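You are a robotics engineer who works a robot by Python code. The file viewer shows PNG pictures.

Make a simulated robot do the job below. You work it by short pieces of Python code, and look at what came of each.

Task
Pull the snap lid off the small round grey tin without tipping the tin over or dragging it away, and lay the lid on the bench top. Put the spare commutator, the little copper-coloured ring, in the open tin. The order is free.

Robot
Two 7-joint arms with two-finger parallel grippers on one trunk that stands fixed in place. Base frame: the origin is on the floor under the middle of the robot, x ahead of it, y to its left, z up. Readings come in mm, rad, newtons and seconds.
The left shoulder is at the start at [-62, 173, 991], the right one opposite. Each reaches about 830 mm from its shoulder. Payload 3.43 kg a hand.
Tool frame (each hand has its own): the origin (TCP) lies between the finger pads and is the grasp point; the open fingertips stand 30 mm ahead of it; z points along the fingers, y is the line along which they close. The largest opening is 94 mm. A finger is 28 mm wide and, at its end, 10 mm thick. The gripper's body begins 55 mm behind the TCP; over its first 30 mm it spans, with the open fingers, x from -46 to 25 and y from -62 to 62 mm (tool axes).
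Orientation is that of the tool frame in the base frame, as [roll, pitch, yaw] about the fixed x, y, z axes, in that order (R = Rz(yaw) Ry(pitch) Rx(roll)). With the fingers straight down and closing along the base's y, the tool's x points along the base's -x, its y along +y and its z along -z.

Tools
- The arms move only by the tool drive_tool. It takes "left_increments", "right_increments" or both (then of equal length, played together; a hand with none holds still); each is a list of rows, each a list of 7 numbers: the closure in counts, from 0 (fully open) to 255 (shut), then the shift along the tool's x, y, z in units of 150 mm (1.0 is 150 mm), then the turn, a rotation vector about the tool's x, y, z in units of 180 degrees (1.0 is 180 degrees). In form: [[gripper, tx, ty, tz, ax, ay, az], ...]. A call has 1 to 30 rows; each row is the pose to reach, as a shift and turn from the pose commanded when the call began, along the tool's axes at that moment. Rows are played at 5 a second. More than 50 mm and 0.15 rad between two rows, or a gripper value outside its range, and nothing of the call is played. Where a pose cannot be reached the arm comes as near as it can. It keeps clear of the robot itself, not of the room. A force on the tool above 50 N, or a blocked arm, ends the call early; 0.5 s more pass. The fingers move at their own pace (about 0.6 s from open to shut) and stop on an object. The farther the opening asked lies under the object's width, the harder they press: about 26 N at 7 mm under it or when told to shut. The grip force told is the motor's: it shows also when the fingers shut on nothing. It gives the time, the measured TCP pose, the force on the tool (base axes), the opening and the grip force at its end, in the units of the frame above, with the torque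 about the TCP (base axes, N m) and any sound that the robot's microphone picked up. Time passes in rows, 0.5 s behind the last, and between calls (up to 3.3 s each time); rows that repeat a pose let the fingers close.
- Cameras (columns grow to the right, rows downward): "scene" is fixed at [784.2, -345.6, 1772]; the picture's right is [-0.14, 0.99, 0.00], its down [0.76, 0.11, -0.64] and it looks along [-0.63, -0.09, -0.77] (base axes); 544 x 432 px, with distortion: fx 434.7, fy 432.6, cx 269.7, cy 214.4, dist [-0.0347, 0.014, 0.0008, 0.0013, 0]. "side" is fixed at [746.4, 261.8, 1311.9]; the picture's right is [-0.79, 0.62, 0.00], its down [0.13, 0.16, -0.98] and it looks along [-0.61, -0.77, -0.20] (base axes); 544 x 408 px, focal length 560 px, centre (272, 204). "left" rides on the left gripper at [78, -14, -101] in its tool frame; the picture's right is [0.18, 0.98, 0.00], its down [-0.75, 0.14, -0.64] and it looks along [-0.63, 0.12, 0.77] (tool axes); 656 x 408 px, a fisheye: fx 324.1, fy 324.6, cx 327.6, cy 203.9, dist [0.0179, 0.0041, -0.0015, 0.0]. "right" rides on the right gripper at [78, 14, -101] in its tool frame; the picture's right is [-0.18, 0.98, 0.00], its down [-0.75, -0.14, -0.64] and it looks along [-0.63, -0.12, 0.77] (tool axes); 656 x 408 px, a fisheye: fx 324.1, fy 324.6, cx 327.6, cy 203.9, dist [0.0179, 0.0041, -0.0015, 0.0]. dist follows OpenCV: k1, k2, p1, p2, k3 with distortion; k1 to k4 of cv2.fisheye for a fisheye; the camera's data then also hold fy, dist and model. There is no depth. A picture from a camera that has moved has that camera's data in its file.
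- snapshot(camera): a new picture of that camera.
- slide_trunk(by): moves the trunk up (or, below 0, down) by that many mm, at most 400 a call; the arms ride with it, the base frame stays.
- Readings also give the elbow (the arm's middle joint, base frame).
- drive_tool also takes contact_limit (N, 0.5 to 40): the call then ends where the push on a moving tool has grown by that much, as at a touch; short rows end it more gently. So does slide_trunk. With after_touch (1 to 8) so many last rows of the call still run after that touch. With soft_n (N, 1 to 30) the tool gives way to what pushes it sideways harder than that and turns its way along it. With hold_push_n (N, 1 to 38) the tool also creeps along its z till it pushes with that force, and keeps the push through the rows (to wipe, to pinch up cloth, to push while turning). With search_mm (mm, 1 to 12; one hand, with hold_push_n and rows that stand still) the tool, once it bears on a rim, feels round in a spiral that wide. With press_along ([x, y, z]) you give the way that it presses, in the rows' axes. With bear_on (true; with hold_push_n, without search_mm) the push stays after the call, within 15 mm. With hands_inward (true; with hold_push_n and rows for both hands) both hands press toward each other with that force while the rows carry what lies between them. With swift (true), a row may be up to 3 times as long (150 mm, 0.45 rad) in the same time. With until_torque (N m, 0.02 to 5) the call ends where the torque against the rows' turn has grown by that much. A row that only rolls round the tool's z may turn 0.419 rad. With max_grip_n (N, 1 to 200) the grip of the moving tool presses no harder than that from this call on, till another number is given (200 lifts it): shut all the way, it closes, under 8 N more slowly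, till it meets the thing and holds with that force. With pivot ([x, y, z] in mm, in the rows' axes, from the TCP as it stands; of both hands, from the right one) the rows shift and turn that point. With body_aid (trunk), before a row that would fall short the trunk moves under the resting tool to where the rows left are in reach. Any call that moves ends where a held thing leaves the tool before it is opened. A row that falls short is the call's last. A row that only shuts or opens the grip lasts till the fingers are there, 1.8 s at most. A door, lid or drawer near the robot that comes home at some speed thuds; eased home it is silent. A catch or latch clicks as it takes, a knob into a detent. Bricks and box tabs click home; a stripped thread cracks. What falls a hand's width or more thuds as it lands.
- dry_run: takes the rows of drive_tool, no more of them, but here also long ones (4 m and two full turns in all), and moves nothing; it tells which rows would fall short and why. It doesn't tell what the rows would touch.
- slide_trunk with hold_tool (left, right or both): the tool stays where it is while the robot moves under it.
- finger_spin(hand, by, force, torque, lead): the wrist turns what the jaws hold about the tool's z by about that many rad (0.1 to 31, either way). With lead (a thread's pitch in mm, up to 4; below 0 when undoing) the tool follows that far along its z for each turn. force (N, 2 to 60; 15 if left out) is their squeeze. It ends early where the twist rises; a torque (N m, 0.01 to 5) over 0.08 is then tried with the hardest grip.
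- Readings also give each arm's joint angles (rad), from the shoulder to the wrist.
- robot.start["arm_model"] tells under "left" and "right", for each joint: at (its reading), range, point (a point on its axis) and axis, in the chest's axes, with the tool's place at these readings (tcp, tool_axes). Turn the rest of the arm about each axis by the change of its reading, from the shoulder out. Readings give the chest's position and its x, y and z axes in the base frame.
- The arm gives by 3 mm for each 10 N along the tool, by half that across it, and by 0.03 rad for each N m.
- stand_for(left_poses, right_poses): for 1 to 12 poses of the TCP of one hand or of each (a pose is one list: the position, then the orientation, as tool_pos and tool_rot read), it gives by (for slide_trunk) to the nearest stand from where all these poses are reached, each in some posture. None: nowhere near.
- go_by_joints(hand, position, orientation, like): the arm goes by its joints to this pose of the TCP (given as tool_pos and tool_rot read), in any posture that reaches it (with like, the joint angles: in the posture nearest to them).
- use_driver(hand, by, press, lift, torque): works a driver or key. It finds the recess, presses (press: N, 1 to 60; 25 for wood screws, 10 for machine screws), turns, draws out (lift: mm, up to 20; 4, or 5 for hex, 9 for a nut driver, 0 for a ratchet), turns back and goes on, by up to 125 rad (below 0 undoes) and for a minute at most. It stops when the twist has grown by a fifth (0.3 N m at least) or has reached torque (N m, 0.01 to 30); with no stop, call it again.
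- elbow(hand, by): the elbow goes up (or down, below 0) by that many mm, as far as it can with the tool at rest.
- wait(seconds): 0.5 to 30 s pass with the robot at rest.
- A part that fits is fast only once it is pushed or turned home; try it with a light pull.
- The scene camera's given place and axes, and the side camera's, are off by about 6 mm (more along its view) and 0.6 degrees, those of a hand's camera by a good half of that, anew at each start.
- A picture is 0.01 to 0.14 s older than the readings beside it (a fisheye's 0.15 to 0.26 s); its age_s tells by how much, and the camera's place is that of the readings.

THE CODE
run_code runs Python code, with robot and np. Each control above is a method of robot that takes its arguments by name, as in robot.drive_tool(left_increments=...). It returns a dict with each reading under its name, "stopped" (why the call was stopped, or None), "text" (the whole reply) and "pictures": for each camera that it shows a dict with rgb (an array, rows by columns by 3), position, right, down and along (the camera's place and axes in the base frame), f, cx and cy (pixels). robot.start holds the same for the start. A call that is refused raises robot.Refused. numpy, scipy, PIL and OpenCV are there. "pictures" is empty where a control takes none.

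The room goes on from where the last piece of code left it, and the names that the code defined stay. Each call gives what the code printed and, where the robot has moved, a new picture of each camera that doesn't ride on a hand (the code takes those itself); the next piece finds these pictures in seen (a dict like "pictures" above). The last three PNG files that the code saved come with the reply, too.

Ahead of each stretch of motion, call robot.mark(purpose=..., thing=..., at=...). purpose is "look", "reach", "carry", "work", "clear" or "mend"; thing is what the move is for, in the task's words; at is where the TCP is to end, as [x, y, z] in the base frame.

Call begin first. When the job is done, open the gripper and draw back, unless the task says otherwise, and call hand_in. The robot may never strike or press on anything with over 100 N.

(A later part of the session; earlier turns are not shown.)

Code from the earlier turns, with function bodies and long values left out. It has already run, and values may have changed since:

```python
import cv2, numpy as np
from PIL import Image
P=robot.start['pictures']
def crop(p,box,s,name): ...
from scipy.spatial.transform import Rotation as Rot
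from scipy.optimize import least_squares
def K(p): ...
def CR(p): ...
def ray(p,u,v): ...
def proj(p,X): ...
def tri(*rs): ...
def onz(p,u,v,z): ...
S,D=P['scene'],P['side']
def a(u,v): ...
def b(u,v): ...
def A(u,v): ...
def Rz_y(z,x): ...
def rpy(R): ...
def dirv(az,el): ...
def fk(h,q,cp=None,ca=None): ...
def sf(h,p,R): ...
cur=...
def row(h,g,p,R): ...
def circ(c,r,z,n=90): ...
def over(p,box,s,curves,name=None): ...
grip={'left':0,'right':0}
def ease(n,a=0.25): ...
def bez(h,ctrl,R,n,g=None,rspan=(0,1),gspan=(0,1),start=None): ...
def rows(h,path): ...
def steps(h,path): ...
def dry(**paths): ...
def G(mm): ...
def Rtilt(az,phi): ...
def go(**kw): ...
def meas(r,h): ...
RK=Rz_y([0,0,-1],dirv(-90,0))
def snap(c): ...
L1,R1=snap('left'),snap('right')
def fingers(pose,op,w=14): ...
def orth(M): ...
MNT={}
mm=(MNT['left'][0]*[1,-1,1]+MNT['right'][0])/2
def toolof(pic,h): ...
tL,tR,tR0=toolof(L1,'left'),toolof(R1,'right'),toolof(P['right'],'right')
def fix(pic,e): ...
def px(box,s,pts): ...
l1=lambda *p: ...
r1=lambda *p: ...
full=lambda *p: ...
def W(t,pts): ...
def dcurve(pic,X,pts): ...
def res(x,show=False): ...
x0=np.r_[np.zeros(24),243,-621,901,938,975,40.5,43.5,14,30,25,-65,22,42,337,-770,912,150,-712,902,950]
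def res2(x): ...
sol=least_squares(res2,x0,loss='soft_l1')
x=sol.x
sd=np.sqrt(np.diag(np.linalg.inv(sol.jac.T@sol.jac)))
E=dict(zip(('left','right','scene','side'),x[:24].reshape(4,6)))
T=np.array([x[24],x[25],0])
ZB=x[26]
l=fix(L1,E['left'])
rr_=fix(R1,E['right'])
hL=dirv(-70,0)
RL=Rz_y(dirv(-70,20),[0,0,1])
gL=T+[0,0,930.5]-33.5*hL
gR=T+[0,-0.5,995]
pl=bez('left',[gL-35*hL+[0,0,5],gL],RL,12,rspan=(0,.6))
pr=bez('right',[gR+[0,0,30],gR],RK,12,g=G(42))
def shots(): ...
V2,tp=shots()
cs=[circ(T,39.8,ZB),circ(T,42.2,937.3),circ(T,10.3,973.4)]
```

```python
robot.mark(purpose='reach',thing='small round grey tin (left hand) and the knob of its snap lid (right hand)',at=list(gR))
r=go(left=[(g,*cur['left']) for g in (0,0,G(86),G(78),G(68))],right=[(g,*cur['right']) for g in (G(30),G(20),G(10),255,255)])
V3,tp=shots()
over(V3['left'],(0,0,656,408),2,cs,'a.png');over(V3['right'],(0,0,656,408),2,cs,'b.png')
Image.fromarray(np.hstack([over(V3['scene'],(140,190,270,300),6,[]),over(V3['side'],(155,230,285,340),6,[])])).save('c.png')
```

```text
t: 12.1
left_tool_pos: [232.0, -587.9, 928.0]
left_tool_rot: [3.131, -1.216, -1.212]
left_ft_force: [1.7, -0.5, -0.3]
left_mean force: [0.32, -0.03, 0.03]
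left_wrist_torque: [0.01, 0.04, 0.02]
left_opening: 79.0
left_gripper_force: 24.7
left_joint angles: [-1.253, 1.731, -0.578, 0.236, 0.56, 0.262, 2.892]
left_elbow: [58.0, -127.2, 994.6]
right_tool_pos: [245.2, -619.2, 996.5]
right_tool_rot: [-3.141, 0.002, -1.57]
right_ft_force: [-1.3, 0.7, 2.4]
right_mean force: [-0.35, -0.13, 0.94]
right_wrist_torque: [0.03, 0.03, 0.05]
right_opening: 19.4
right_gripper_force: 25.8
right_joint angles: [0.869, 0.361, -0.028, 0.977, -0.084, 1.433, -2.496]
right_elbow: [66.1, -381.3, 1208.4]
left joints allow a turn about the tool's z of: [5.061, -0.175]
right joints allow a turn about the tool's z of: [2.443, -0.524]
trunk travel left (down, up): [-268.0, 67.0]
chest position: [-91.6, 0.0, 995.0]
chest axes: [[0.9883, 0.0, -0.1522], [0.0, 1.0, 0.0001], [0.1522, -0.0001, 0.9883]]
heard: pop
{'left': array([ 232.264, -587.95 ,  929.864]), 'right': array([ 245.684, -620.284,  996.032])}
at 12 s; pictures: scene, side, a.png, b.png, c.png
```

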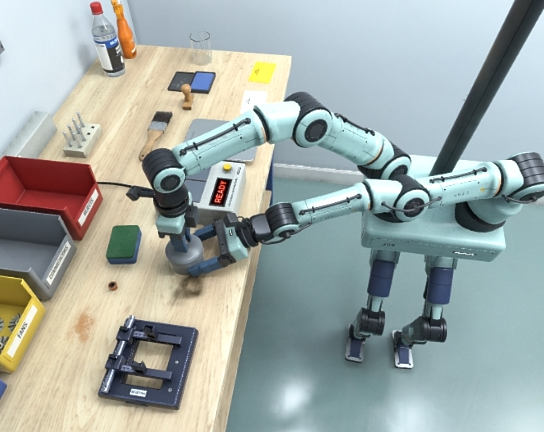

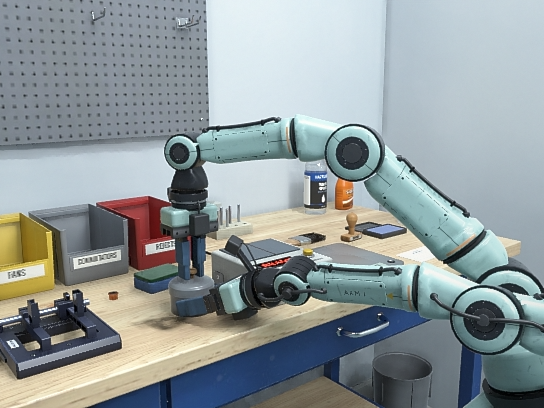

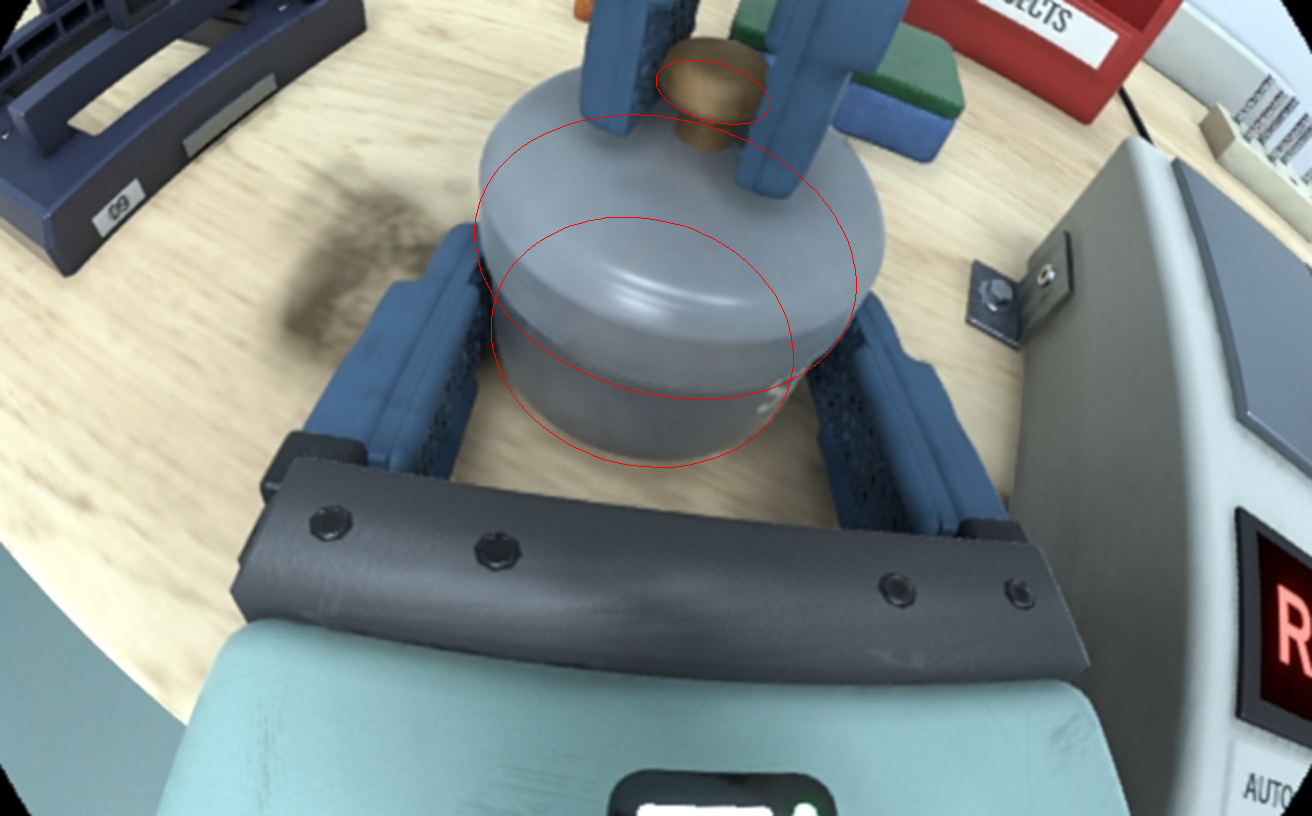

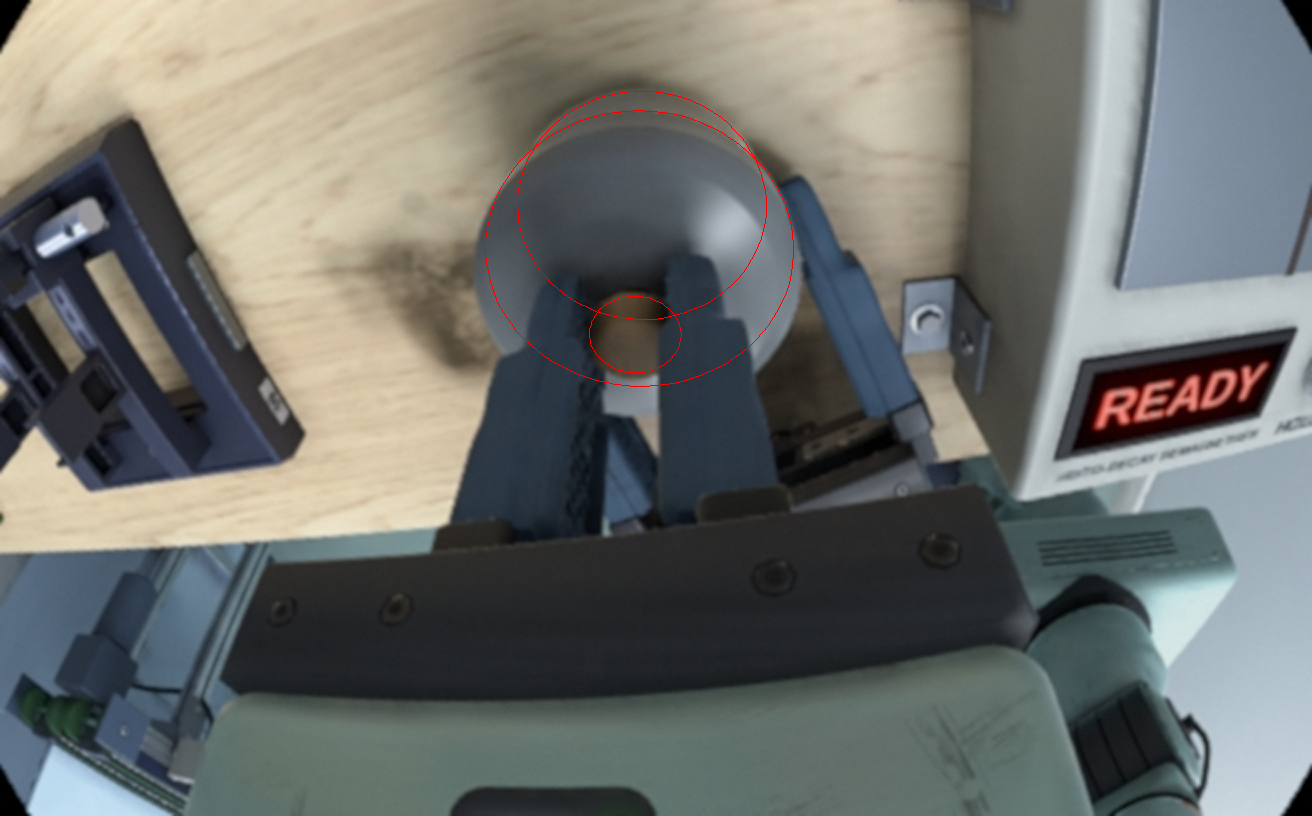

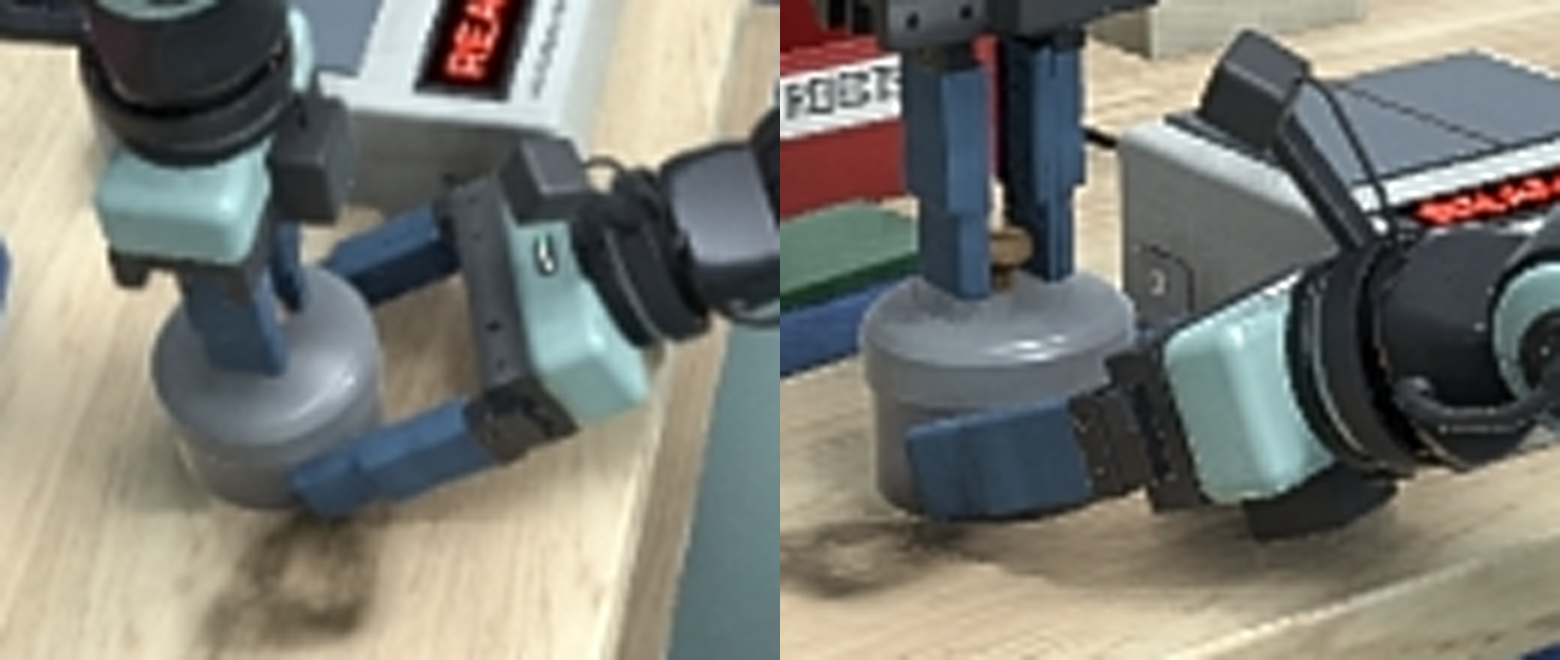

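```python
up=gR+[0,0,34]
robot.mark(purpose='work',thing='snap lid',at=list(up))
r=go(right=[(255,gR+[0,0,z],RK) for z in (1.5,4,7,10,14,18,23,29,34)])
V4,tp=shots()
over(V4['left'],(0,0,656,408),2,cs[:1],'a.png');over(V4['right'],(0,0,656,408),2,cs[:1],'b.png')
Image.fromarray(np.hstack([over(V4['scene'],(140,190,270,300),6,[]),over(V4['side'],(155,230,285,340),6,[])])).save('c.png')
```

```text
t: 14.4
left_tool_pos: [231.9, -587.5, 928.3]
left_tool_rot: [3.135, -1.214, -1.214]
left_ft_force: [0.0, 0.2, -1.4]
left_wrist_torque: [0.06, 0.04, 0.01]
left_opening: 79.0
left_gripper_force: 24.2
left_joint angles: [-1.253, 1.73, -0.576, 0.237, 0.56, 0.262, 2.89]
left_elbow: [58.0, -127.2, 994.6]
right_tool_pos: [244.7, -620.1, 1028.0]
right_tool_rot: [-3.139, 0.003, -1.57]
right_ft_force: [0.3, 0.1, -1.2]
right_wrist_torque: [-0.02, 0.0, 0.01]
right_opening: 19.4
right_gripper_force: 25.6
right_joint angles: [0.866, 0.37, -0.026, 0.855, -0.084, 1.548, -2.498]
right_elbow: [66.5, -377.4, 1204.5]
right joints allow a turn about the tool's z of: [2.793, -0.524]
trunk travel left (down, up): [-268.0, 67.0]
chest position: [-91.6, -0.1, 995.0]
chest axes: [[0.9883, 0.0, -0.1522], [0.0, 1.0, 0.0002], [0.1522, -0.0002, 0.9883]]
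{'left': array([ 230.917, -587.62 ,  928.876]), 'right': array([ 245.994, -618.9  , 1027.962])}
at 14 s; pictures: scene, side, a.png, b.png, c.png
```

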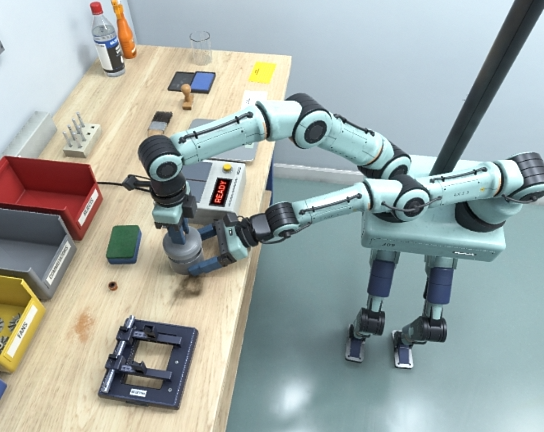

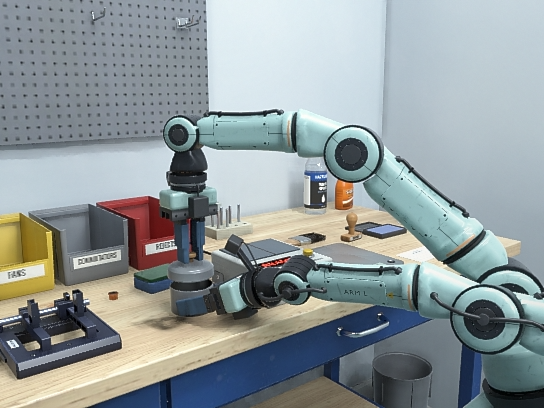

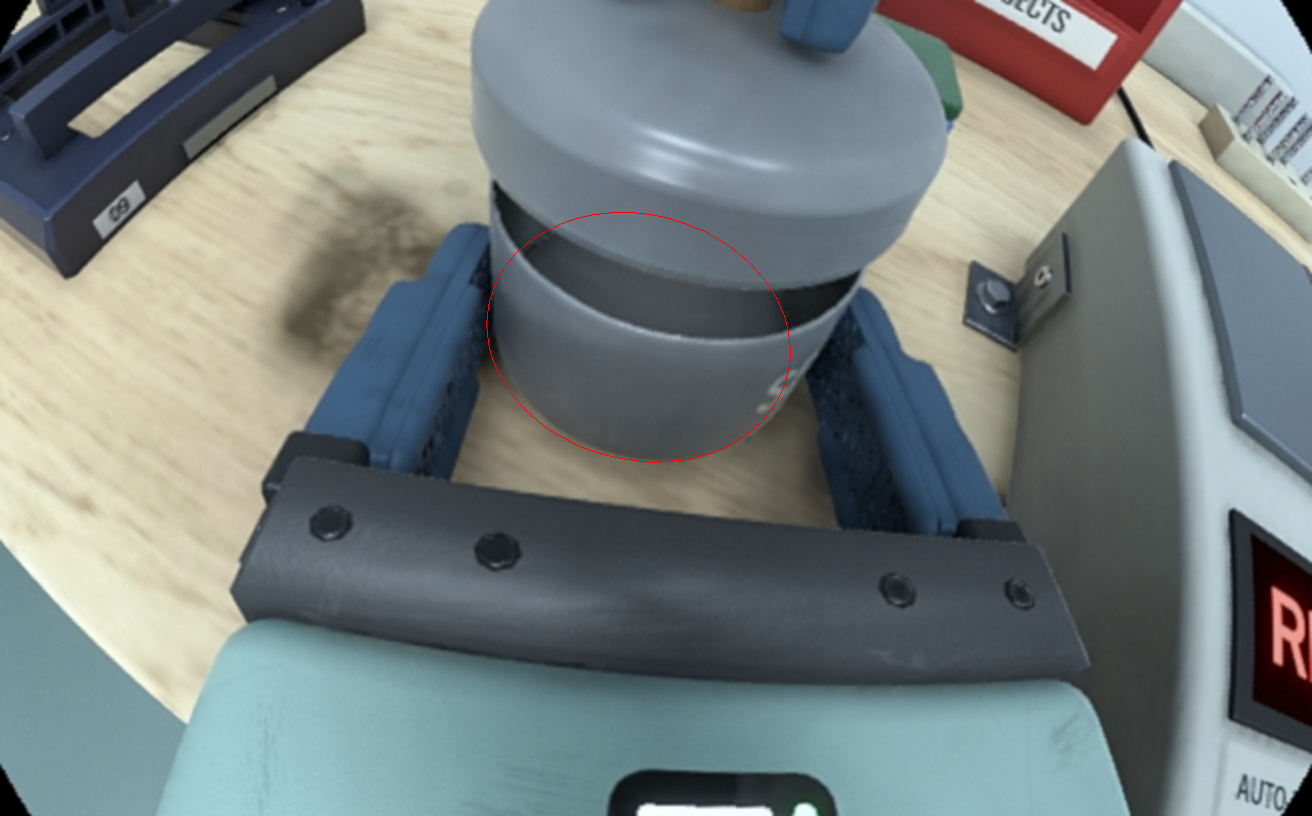

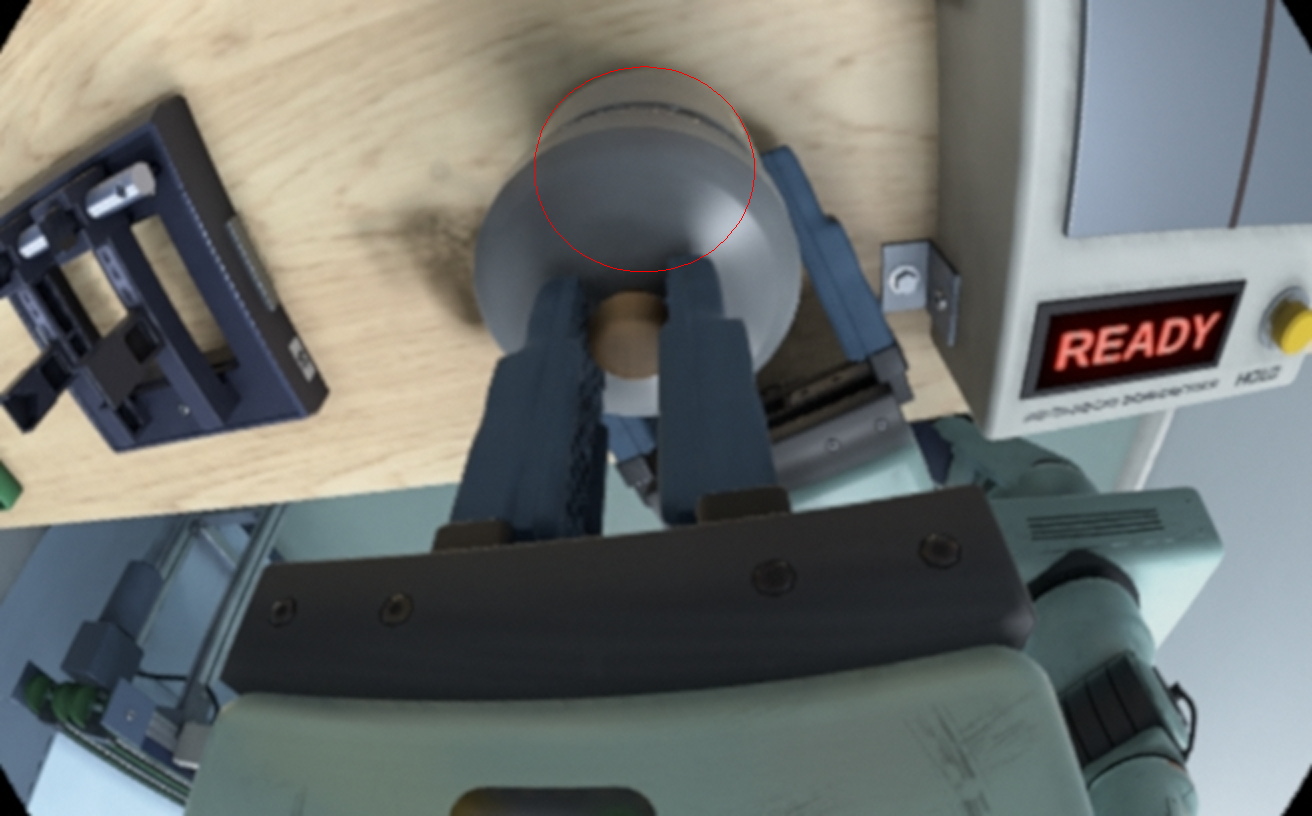

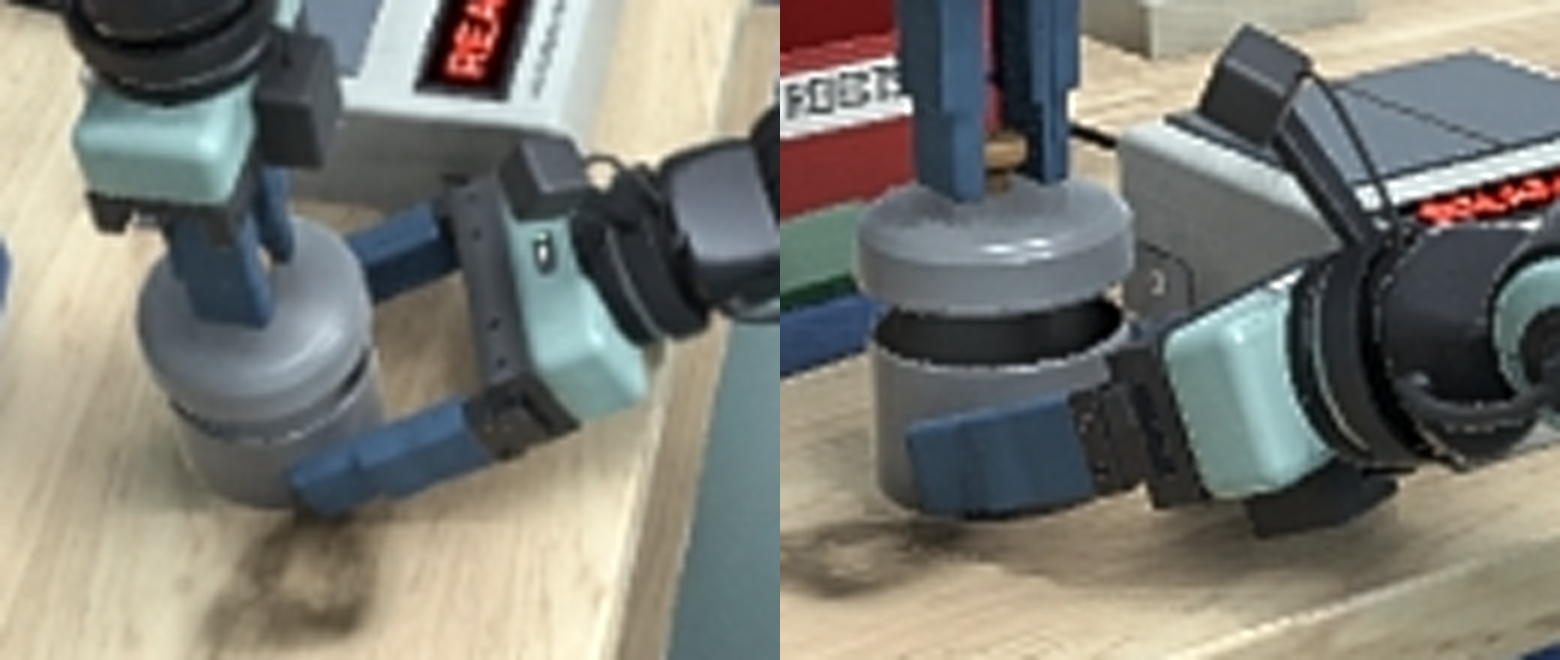

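```python
print('jig',onz(V4['right'],*full((328,392))[0],ZB),onz(V4['right'],*full((184,98))[0],ZB))
LID=np.array([348,-570,0.])
backL=gL-165*hL+[10,0,60]
pl=[(G(84),*cur['left']),(0,*cur['left']),(0,*cur['left'])]
grip['left']=0
pl+=bez('left',[gL-70*hL+[0,0,15],backL],RL,11)
pr=bez('right',[[290,-620,1045],LID+[2,-15,1045],LID+[0,0,1020],LID+[0,0,970]],RK,14)
dry(left=pl,right=pr)
assert 'every row' in robot.dry_run(left_increments=rows('left',pl),right_increments=rows('right',pr))['text']
robot.mark(purpose='carry',thing='snap lid',at=list(LID+[0,0,960]))
r=go(left=pl,right=pr)
if not r['stopped']:
    r=go(right=[(255,LID+[0,0,z],RK) for z in (966,963,961,959.5,958,957)],contact_limit=3)
V5,tp=shots()
over(V5['left'],(0,0,656,408),2,cs[:1],'a.png');over(V5['right'],(0,0,656,408),2,cs[:1],'b.png')
Image.fromarray(np.hstack([over(V5['scene'],(100,220,230,330),6,[]),over(V5['side'],(95,250,225,360),6,[])])).save('c.png')
```

```text
jig [ 414.717 -550.53   902.219] [ 414.394 -701.663  902.219]
{'left': (np.float64(22.0), 0.0), 'right': (np.float64(17.7), 0.0)}
every row is in reach
t: 17.6
left_tool_pos: [185.9, -433.6, 991.8]
left_tool_rot: [3.134, -1.22, -1.215]
left_ft_force: [0.5, -0.3, -0.5]
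left_wrist_torque: [-0.01, 0.02, -0.01]
left_opening: 93.6
left_gripper_force: 0.1
left_joint angles: [-1.077, 0.899, 0.168, 1.67, 0.358, -0.412, 2.438]
left_elbow: [99.2, 2.4, 1215.3]
right_tool_pos: [346.9, -569.6, 968.8]
right_tool_rot: [-3.139, 0.002, -1.57]
right_ft_force: [0.0, -0.9, -0.4]
right_wrist_torque: [0.04, 0.01, 0.03]
right_opening: 19.4
right_gripper_force: 26.2
right_joint angles: [0.642, 0.532, -0.024, 0.799, -0.162, 1.47, -2.269]
right_elbow: [124.2, -371.7, 1170.1]
left joints allow a turn about the tool's z of: [0.0, -2.443]
right joints allow a turn about the tool's z of: [1.745, -0.698]
trunk travel left (down, up): [-268.0, 67.0]
chest position: [-91.6, 0.1, 995.1]
chest axes: [[0.9884, 0.0, -0.1521], [0.0, 1.0, 0.0], [0.1521, 0.0, 0.9884]]
t: 19.5
left_tool_pos: [185.7, -433.5, 991.5]
left_tool_rot: [3.134, -1.22, -1.215]
left_ft_force: [-0.3, -0.3, 0.2]
left_wrist_torque: [0.01, -0.01, 0.05]
left_opening: 93.6
left_gripper_force: 0.1
left_joint angles: [-1.077, 0.899, 0.168, 1.67, 0.36, -0.41, 2.438]
left_elbow: [97.2, 2.2, 1213.6]
right_tool_pos: [349.1, -569.0, 959.3]
right_tool_rot: [-3.139, 0.002, -1.57]
right_ft_force: [0.1, -0.4, 0.1]
right_wrist_torque: [-0.04, 0.0, 0.0]
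right_opening: 19.4
right_gripper_force: 25.6
right_joint angles: [0.644, 0.531, -0.024, 0.838, -0.162, 1.433, -2.265]
right_elbow: [120.0, -375.4, 1169.6]
right joints allow a turn about the tool's z of: [1.745, -0.873]
trunk travel left (down, up): [-268.0, 67.0]
chest position: [-91.7, 0.1, 995.1]
chest axes: [[0.9884, 0.0, -0.152], [0.0, 1.0, 0.0], [0.152, 0.0, 0.9884]]
stopped in row 6 (right hand): the force on the tool changed by as much as was asked; the commanded pose now lies on the row's line, as far along as the tool got
{'left': array([ 186.8  , -433.524,  991.449]), 'right': array([ 348.558, -569.301,  959.532])}
at 20 s; pictures: scene, side, a.png, b.png, c.png
```

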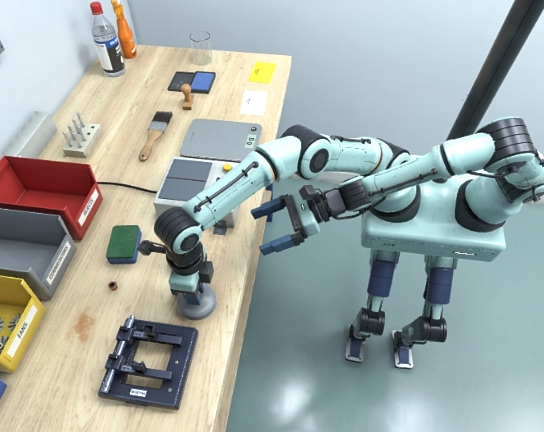

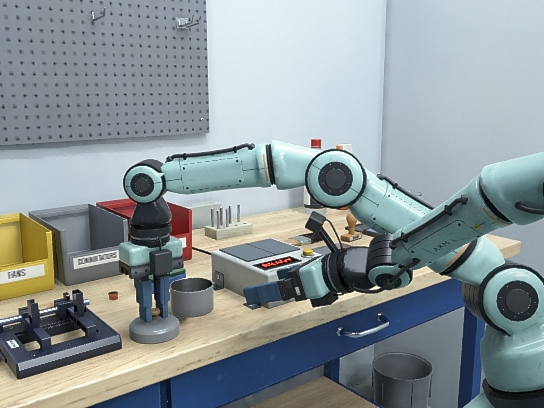

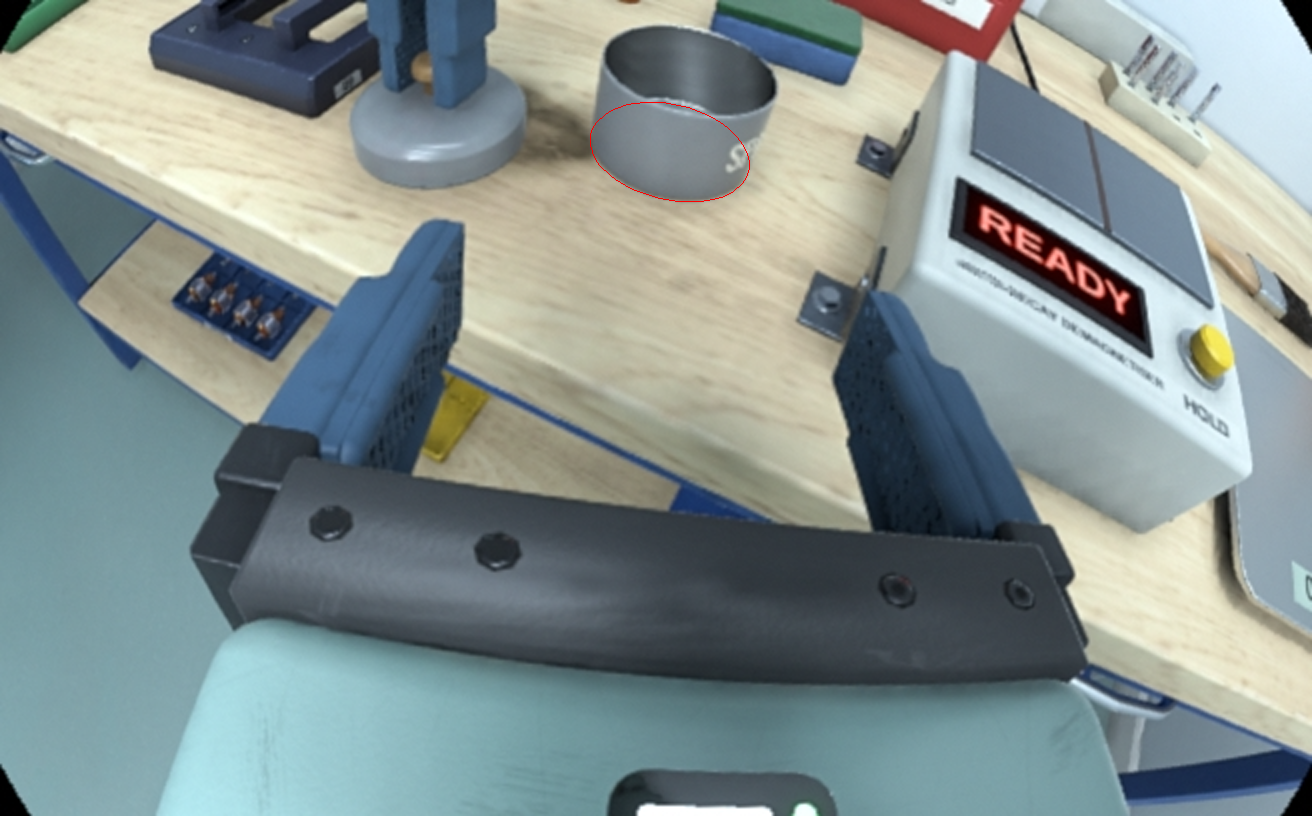

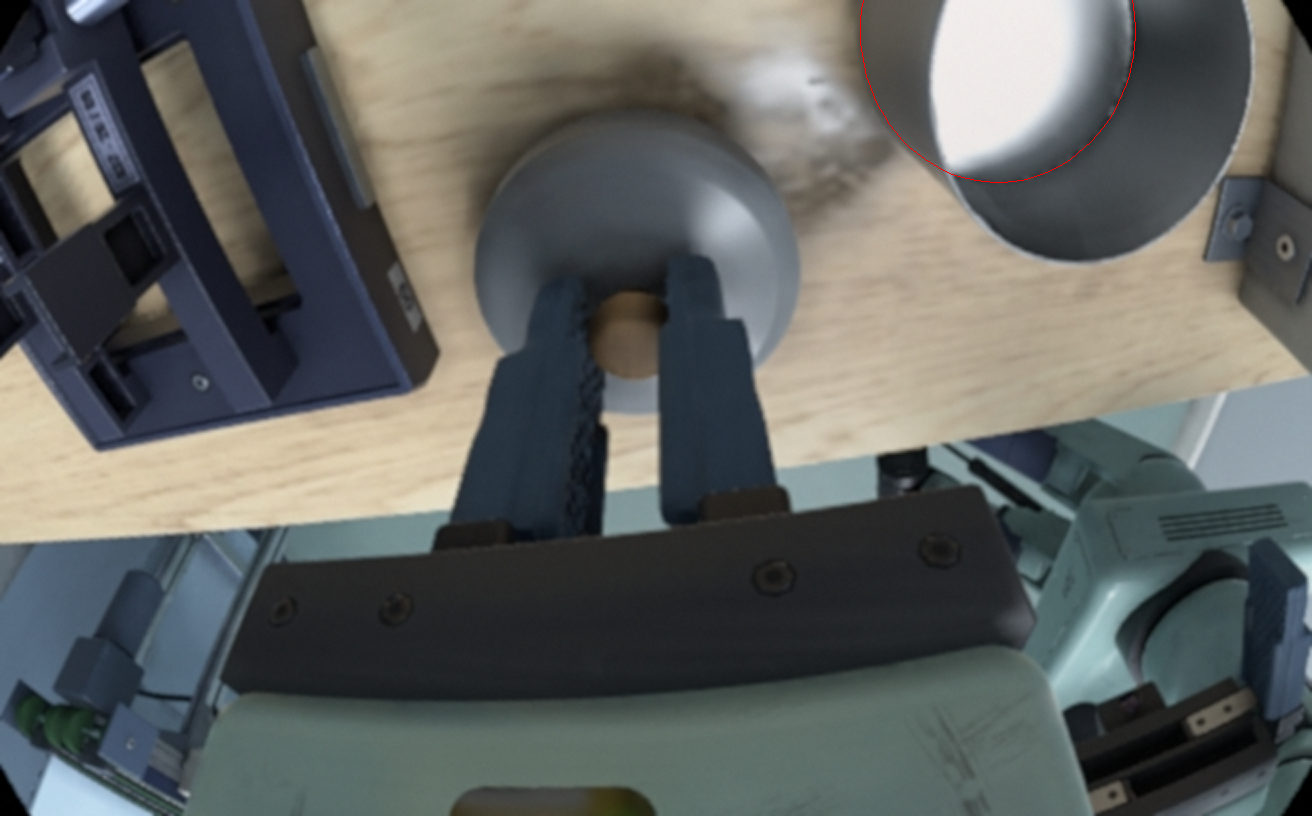

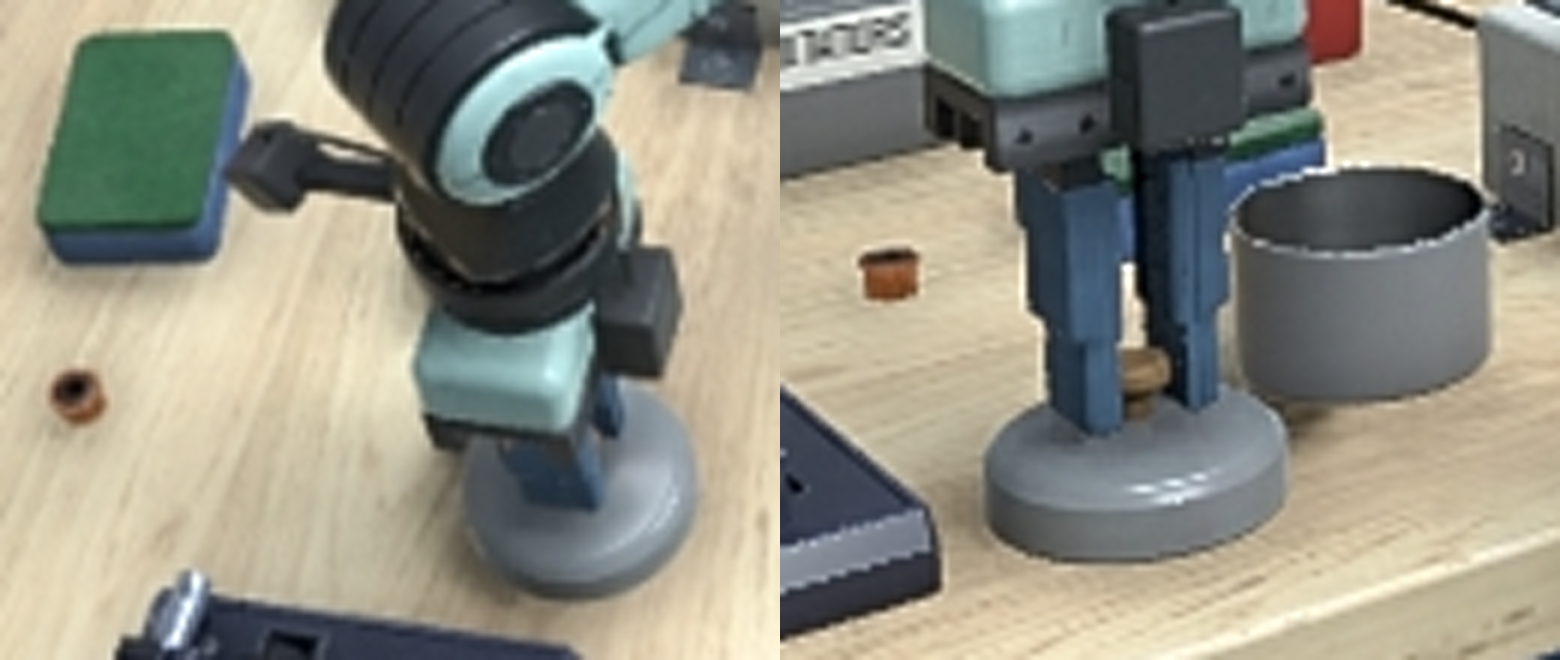

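```python
cur['right']=(LID+[0,0,959.2],RK)
RING=np.array([339,-766,0.])
RR=Rtilt(-80,34);hR=dirv(-80,0)
def ringtcp(c): return c+[0,0,904.5]-2.5*hR-RR@np.array([-13,0,30])
gC=ringtcp(RING);preC=gC-42*RR[:,2]
print(gC,preC)
robot.mark(purpose='clear',thing='snap lid',at=list(LID+[0,0,959]))
p1=[(G(24),*cur['right']),(G(40),*cur['right'])]
grip['right']=G(40)
p2=bez('right',[LID+[0,0,1050],[340,-660,1030],preC],RR,15,rspan=(.15,.95))
dry(right=p1+p2+[(G(40),gC,RR)])
assert 'every row' in robot.dry_run(right_increments=rows('right',p1+p2+[(G(40),gC,RR)]))['text']
r=go(right=p1)
robot.mark(purpose='reach',thing='spare commutator',at=list(preC))
r=go(right=p2)
V6,tp=shots()
rc=[circ(RING,8.5,902),circ(RING,9.5,915)]
over(V6['right'],(0,0,656,408),2,rc,'a.png');over(V6['right'],(240,60,400,220),7,rc,'b.png')
Image.fromarray(np.hstack([over(V6['scene'],(70,220,200,330),6,[]),over(V6['side'],(75,220,205,330),6,[])])).save('c.png')
```

```text
[ 337.524 -757.631  936.641] [ 333.446 -734.502  971.46 ]
{'right': (np.float64(42.0), 0.066)}
right hand would fall short: row 18 (row 18: the arm would meet the other arm; short by 15.0 mm and 0.0 rad; the last pose is in reach with the trunk moved by 50.0 mm; with body_aid the robot looks for a place from which the rows are in reach)
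Traceback (most recent call last):
  File "code17", line 13, in <module>
    assert 'every row' in robot.dry_run(right_increments=rows('right',p1+p2+[(G(40),gC,RR)]))['text']
           ^^^^^^^^^^^^^^^^^^^^^^^^^^^^^^^^^^^^^^^^^^^^^^^^^^^^^^^^^^^^^^^^^^^^^^^^^^^^^^^^^^^^^^^^^^
AssertionError
at 20 s; pictures: scene, side
```

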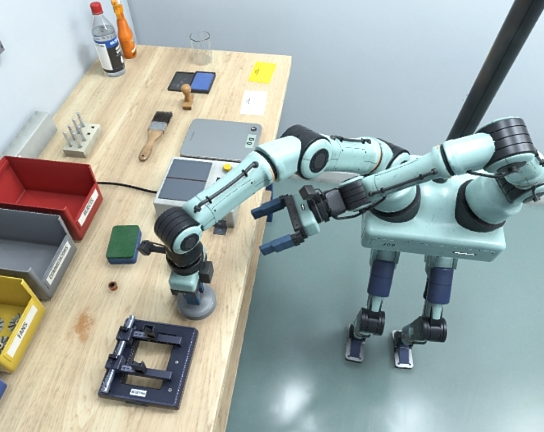

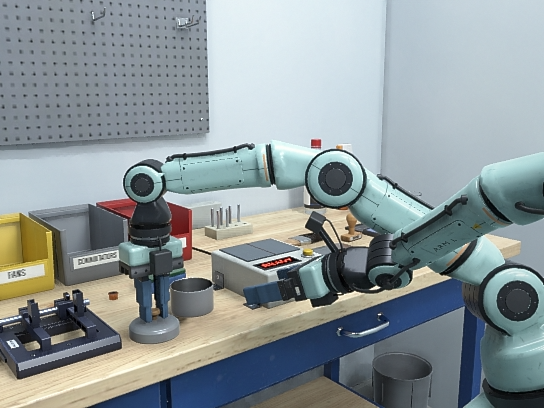

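```python
RL2=Rz_y(dirv(-55,35),[0,0,1])
pl=bez('left',[[190,-350,1000],[260,-240,1020]],RL2,15)
hold=[(0,*cur['left'])]*2
tx=robot.dry_run(left_increments=rows('left',hold+pl+pl[-1:]),right_increments=rows('right',p1+p2+[(G(40),gC,RR)]))['text'];print(tx)
assert 'every row' in tx
robot.mark(purpose='clear',thing='snap lid',at=list(LID+[0,0,959]))
r=go(right=p1)
robot.mark(purpose='reach',thing='spare commutator',at=list(preC))
r=go(left=pl,right=p2)
V6,tp=shots()
rc=[circ(RING,8.5,902),circ(RING,9.5,915)]
over(V6['right'],(0,0,656,408),2,rc,'a.png');over(V6['right'],(240,40,400,200),7,rc,'b.png')
Image.fromarray(np.hstack([over(V6['scene'],(70,220,200,330),6,[]),over(V6['side'],(75,220,205,330),6,[])])).save('c.png')
```

```text
every row is in reach
t: 20.5
left_tool_pos: [185.7, -433.6, 991.6]
left_tool_rot: [3.134, -1.22, -1.215]
left_ft_force: [0.3, 0.1, 0.2]
left_mean force: [-0.05, 0.1, -0.11]
left_wrist_torque: [0.0, 0.02, 0.0]
left_opening: 93.6
left_gripper_force: 0.1
left_joint angles: [-1.077, 0.899, 0.168, 1.67, 0.36, -0.41, 2.438]
left_elbow: [97.2, 2.2, 1213.6]
right_tool_pos: [349.0, -569.0, 959.2]
right_tool_rot: [-3.139, 0.002, -1.57]
right_ft_force: [0.7, -0.7, -0.4]
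right_mean force: [0.02, 0.29, -0.17]
right_wrist_torque: [-0.03, -0.02, 0.02]
right_opening: 40.3
right_gripper_force: 0.0
right_joint angles: [0.646, 0.531, -0.024, 0.838, -0.162, 1.433, -2.265]
right_elbow: [120.0, -375.4, 1169.6]
right joints allow a turn about the tool's z of: [1.745, -0.873]
trunk travel left (down, up): [-268.0, 67.0]
chest position: [-91.6, 0.1, 995.1]
chest axes: [[0.9884, 0.0, -0.152], [0.0, 1.0, 0.0], [0.152, 0.0, 0.9884]]
t: 24.6
left_tool_pos: [258.5, -240.5, 1020.5]
left_tool_rot: [3.141, -0.958, -0.959]
left_ft_force: [0.0, -0.2, 0.6]
left_wrist_torque: [0.0, 0.03, -0.02]
left_opening: 93.6
left_gripper_force: 0.2
left_joint angles: [-1.363, 0.442, -0.417, 2.039, 0.867, -0.106, 2.15]
left_elbow: [33.1, 118.9, 1295.5]
right_tool_pos: [335.5, -733.5, 971.7]
right_tool_rot: [-3.138, -0.595, -1.402]
right_ft_force: [0.1, 0.2, -0.4]
right_wrist_torque: [-0.01, 0.03, 0.0]
right_opening: 40.3
right_gripper_force: 0.2
right_joint angles: [0.836, 0.604, 0.12, 0.744, -0.613, 0.976, -2.381]
right_elbow: [108.4, -403.1, 1142.5]
left joints allow a turn about the tool's z of: [4.363, -1.396]
right joints allow a turn about the tool's z of: [5.76, -0.698]
trunk travel left (down, up): [-268.0, 67.0]
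chest position: [-91.8, 0.1, 994.8]
chest axes: [[0.9883, 0.0, -0.1522], [0.0, 1.0, 0.0], [0.1522, 0.0, 0.9883]]
{'left': array([ 257.95 , -240.564, 1019.712]), 'right': array([ 334.94 , -733.458,  970.724])}
at 25 s; pictures: scene, side, a.png, b.png, c.png
```

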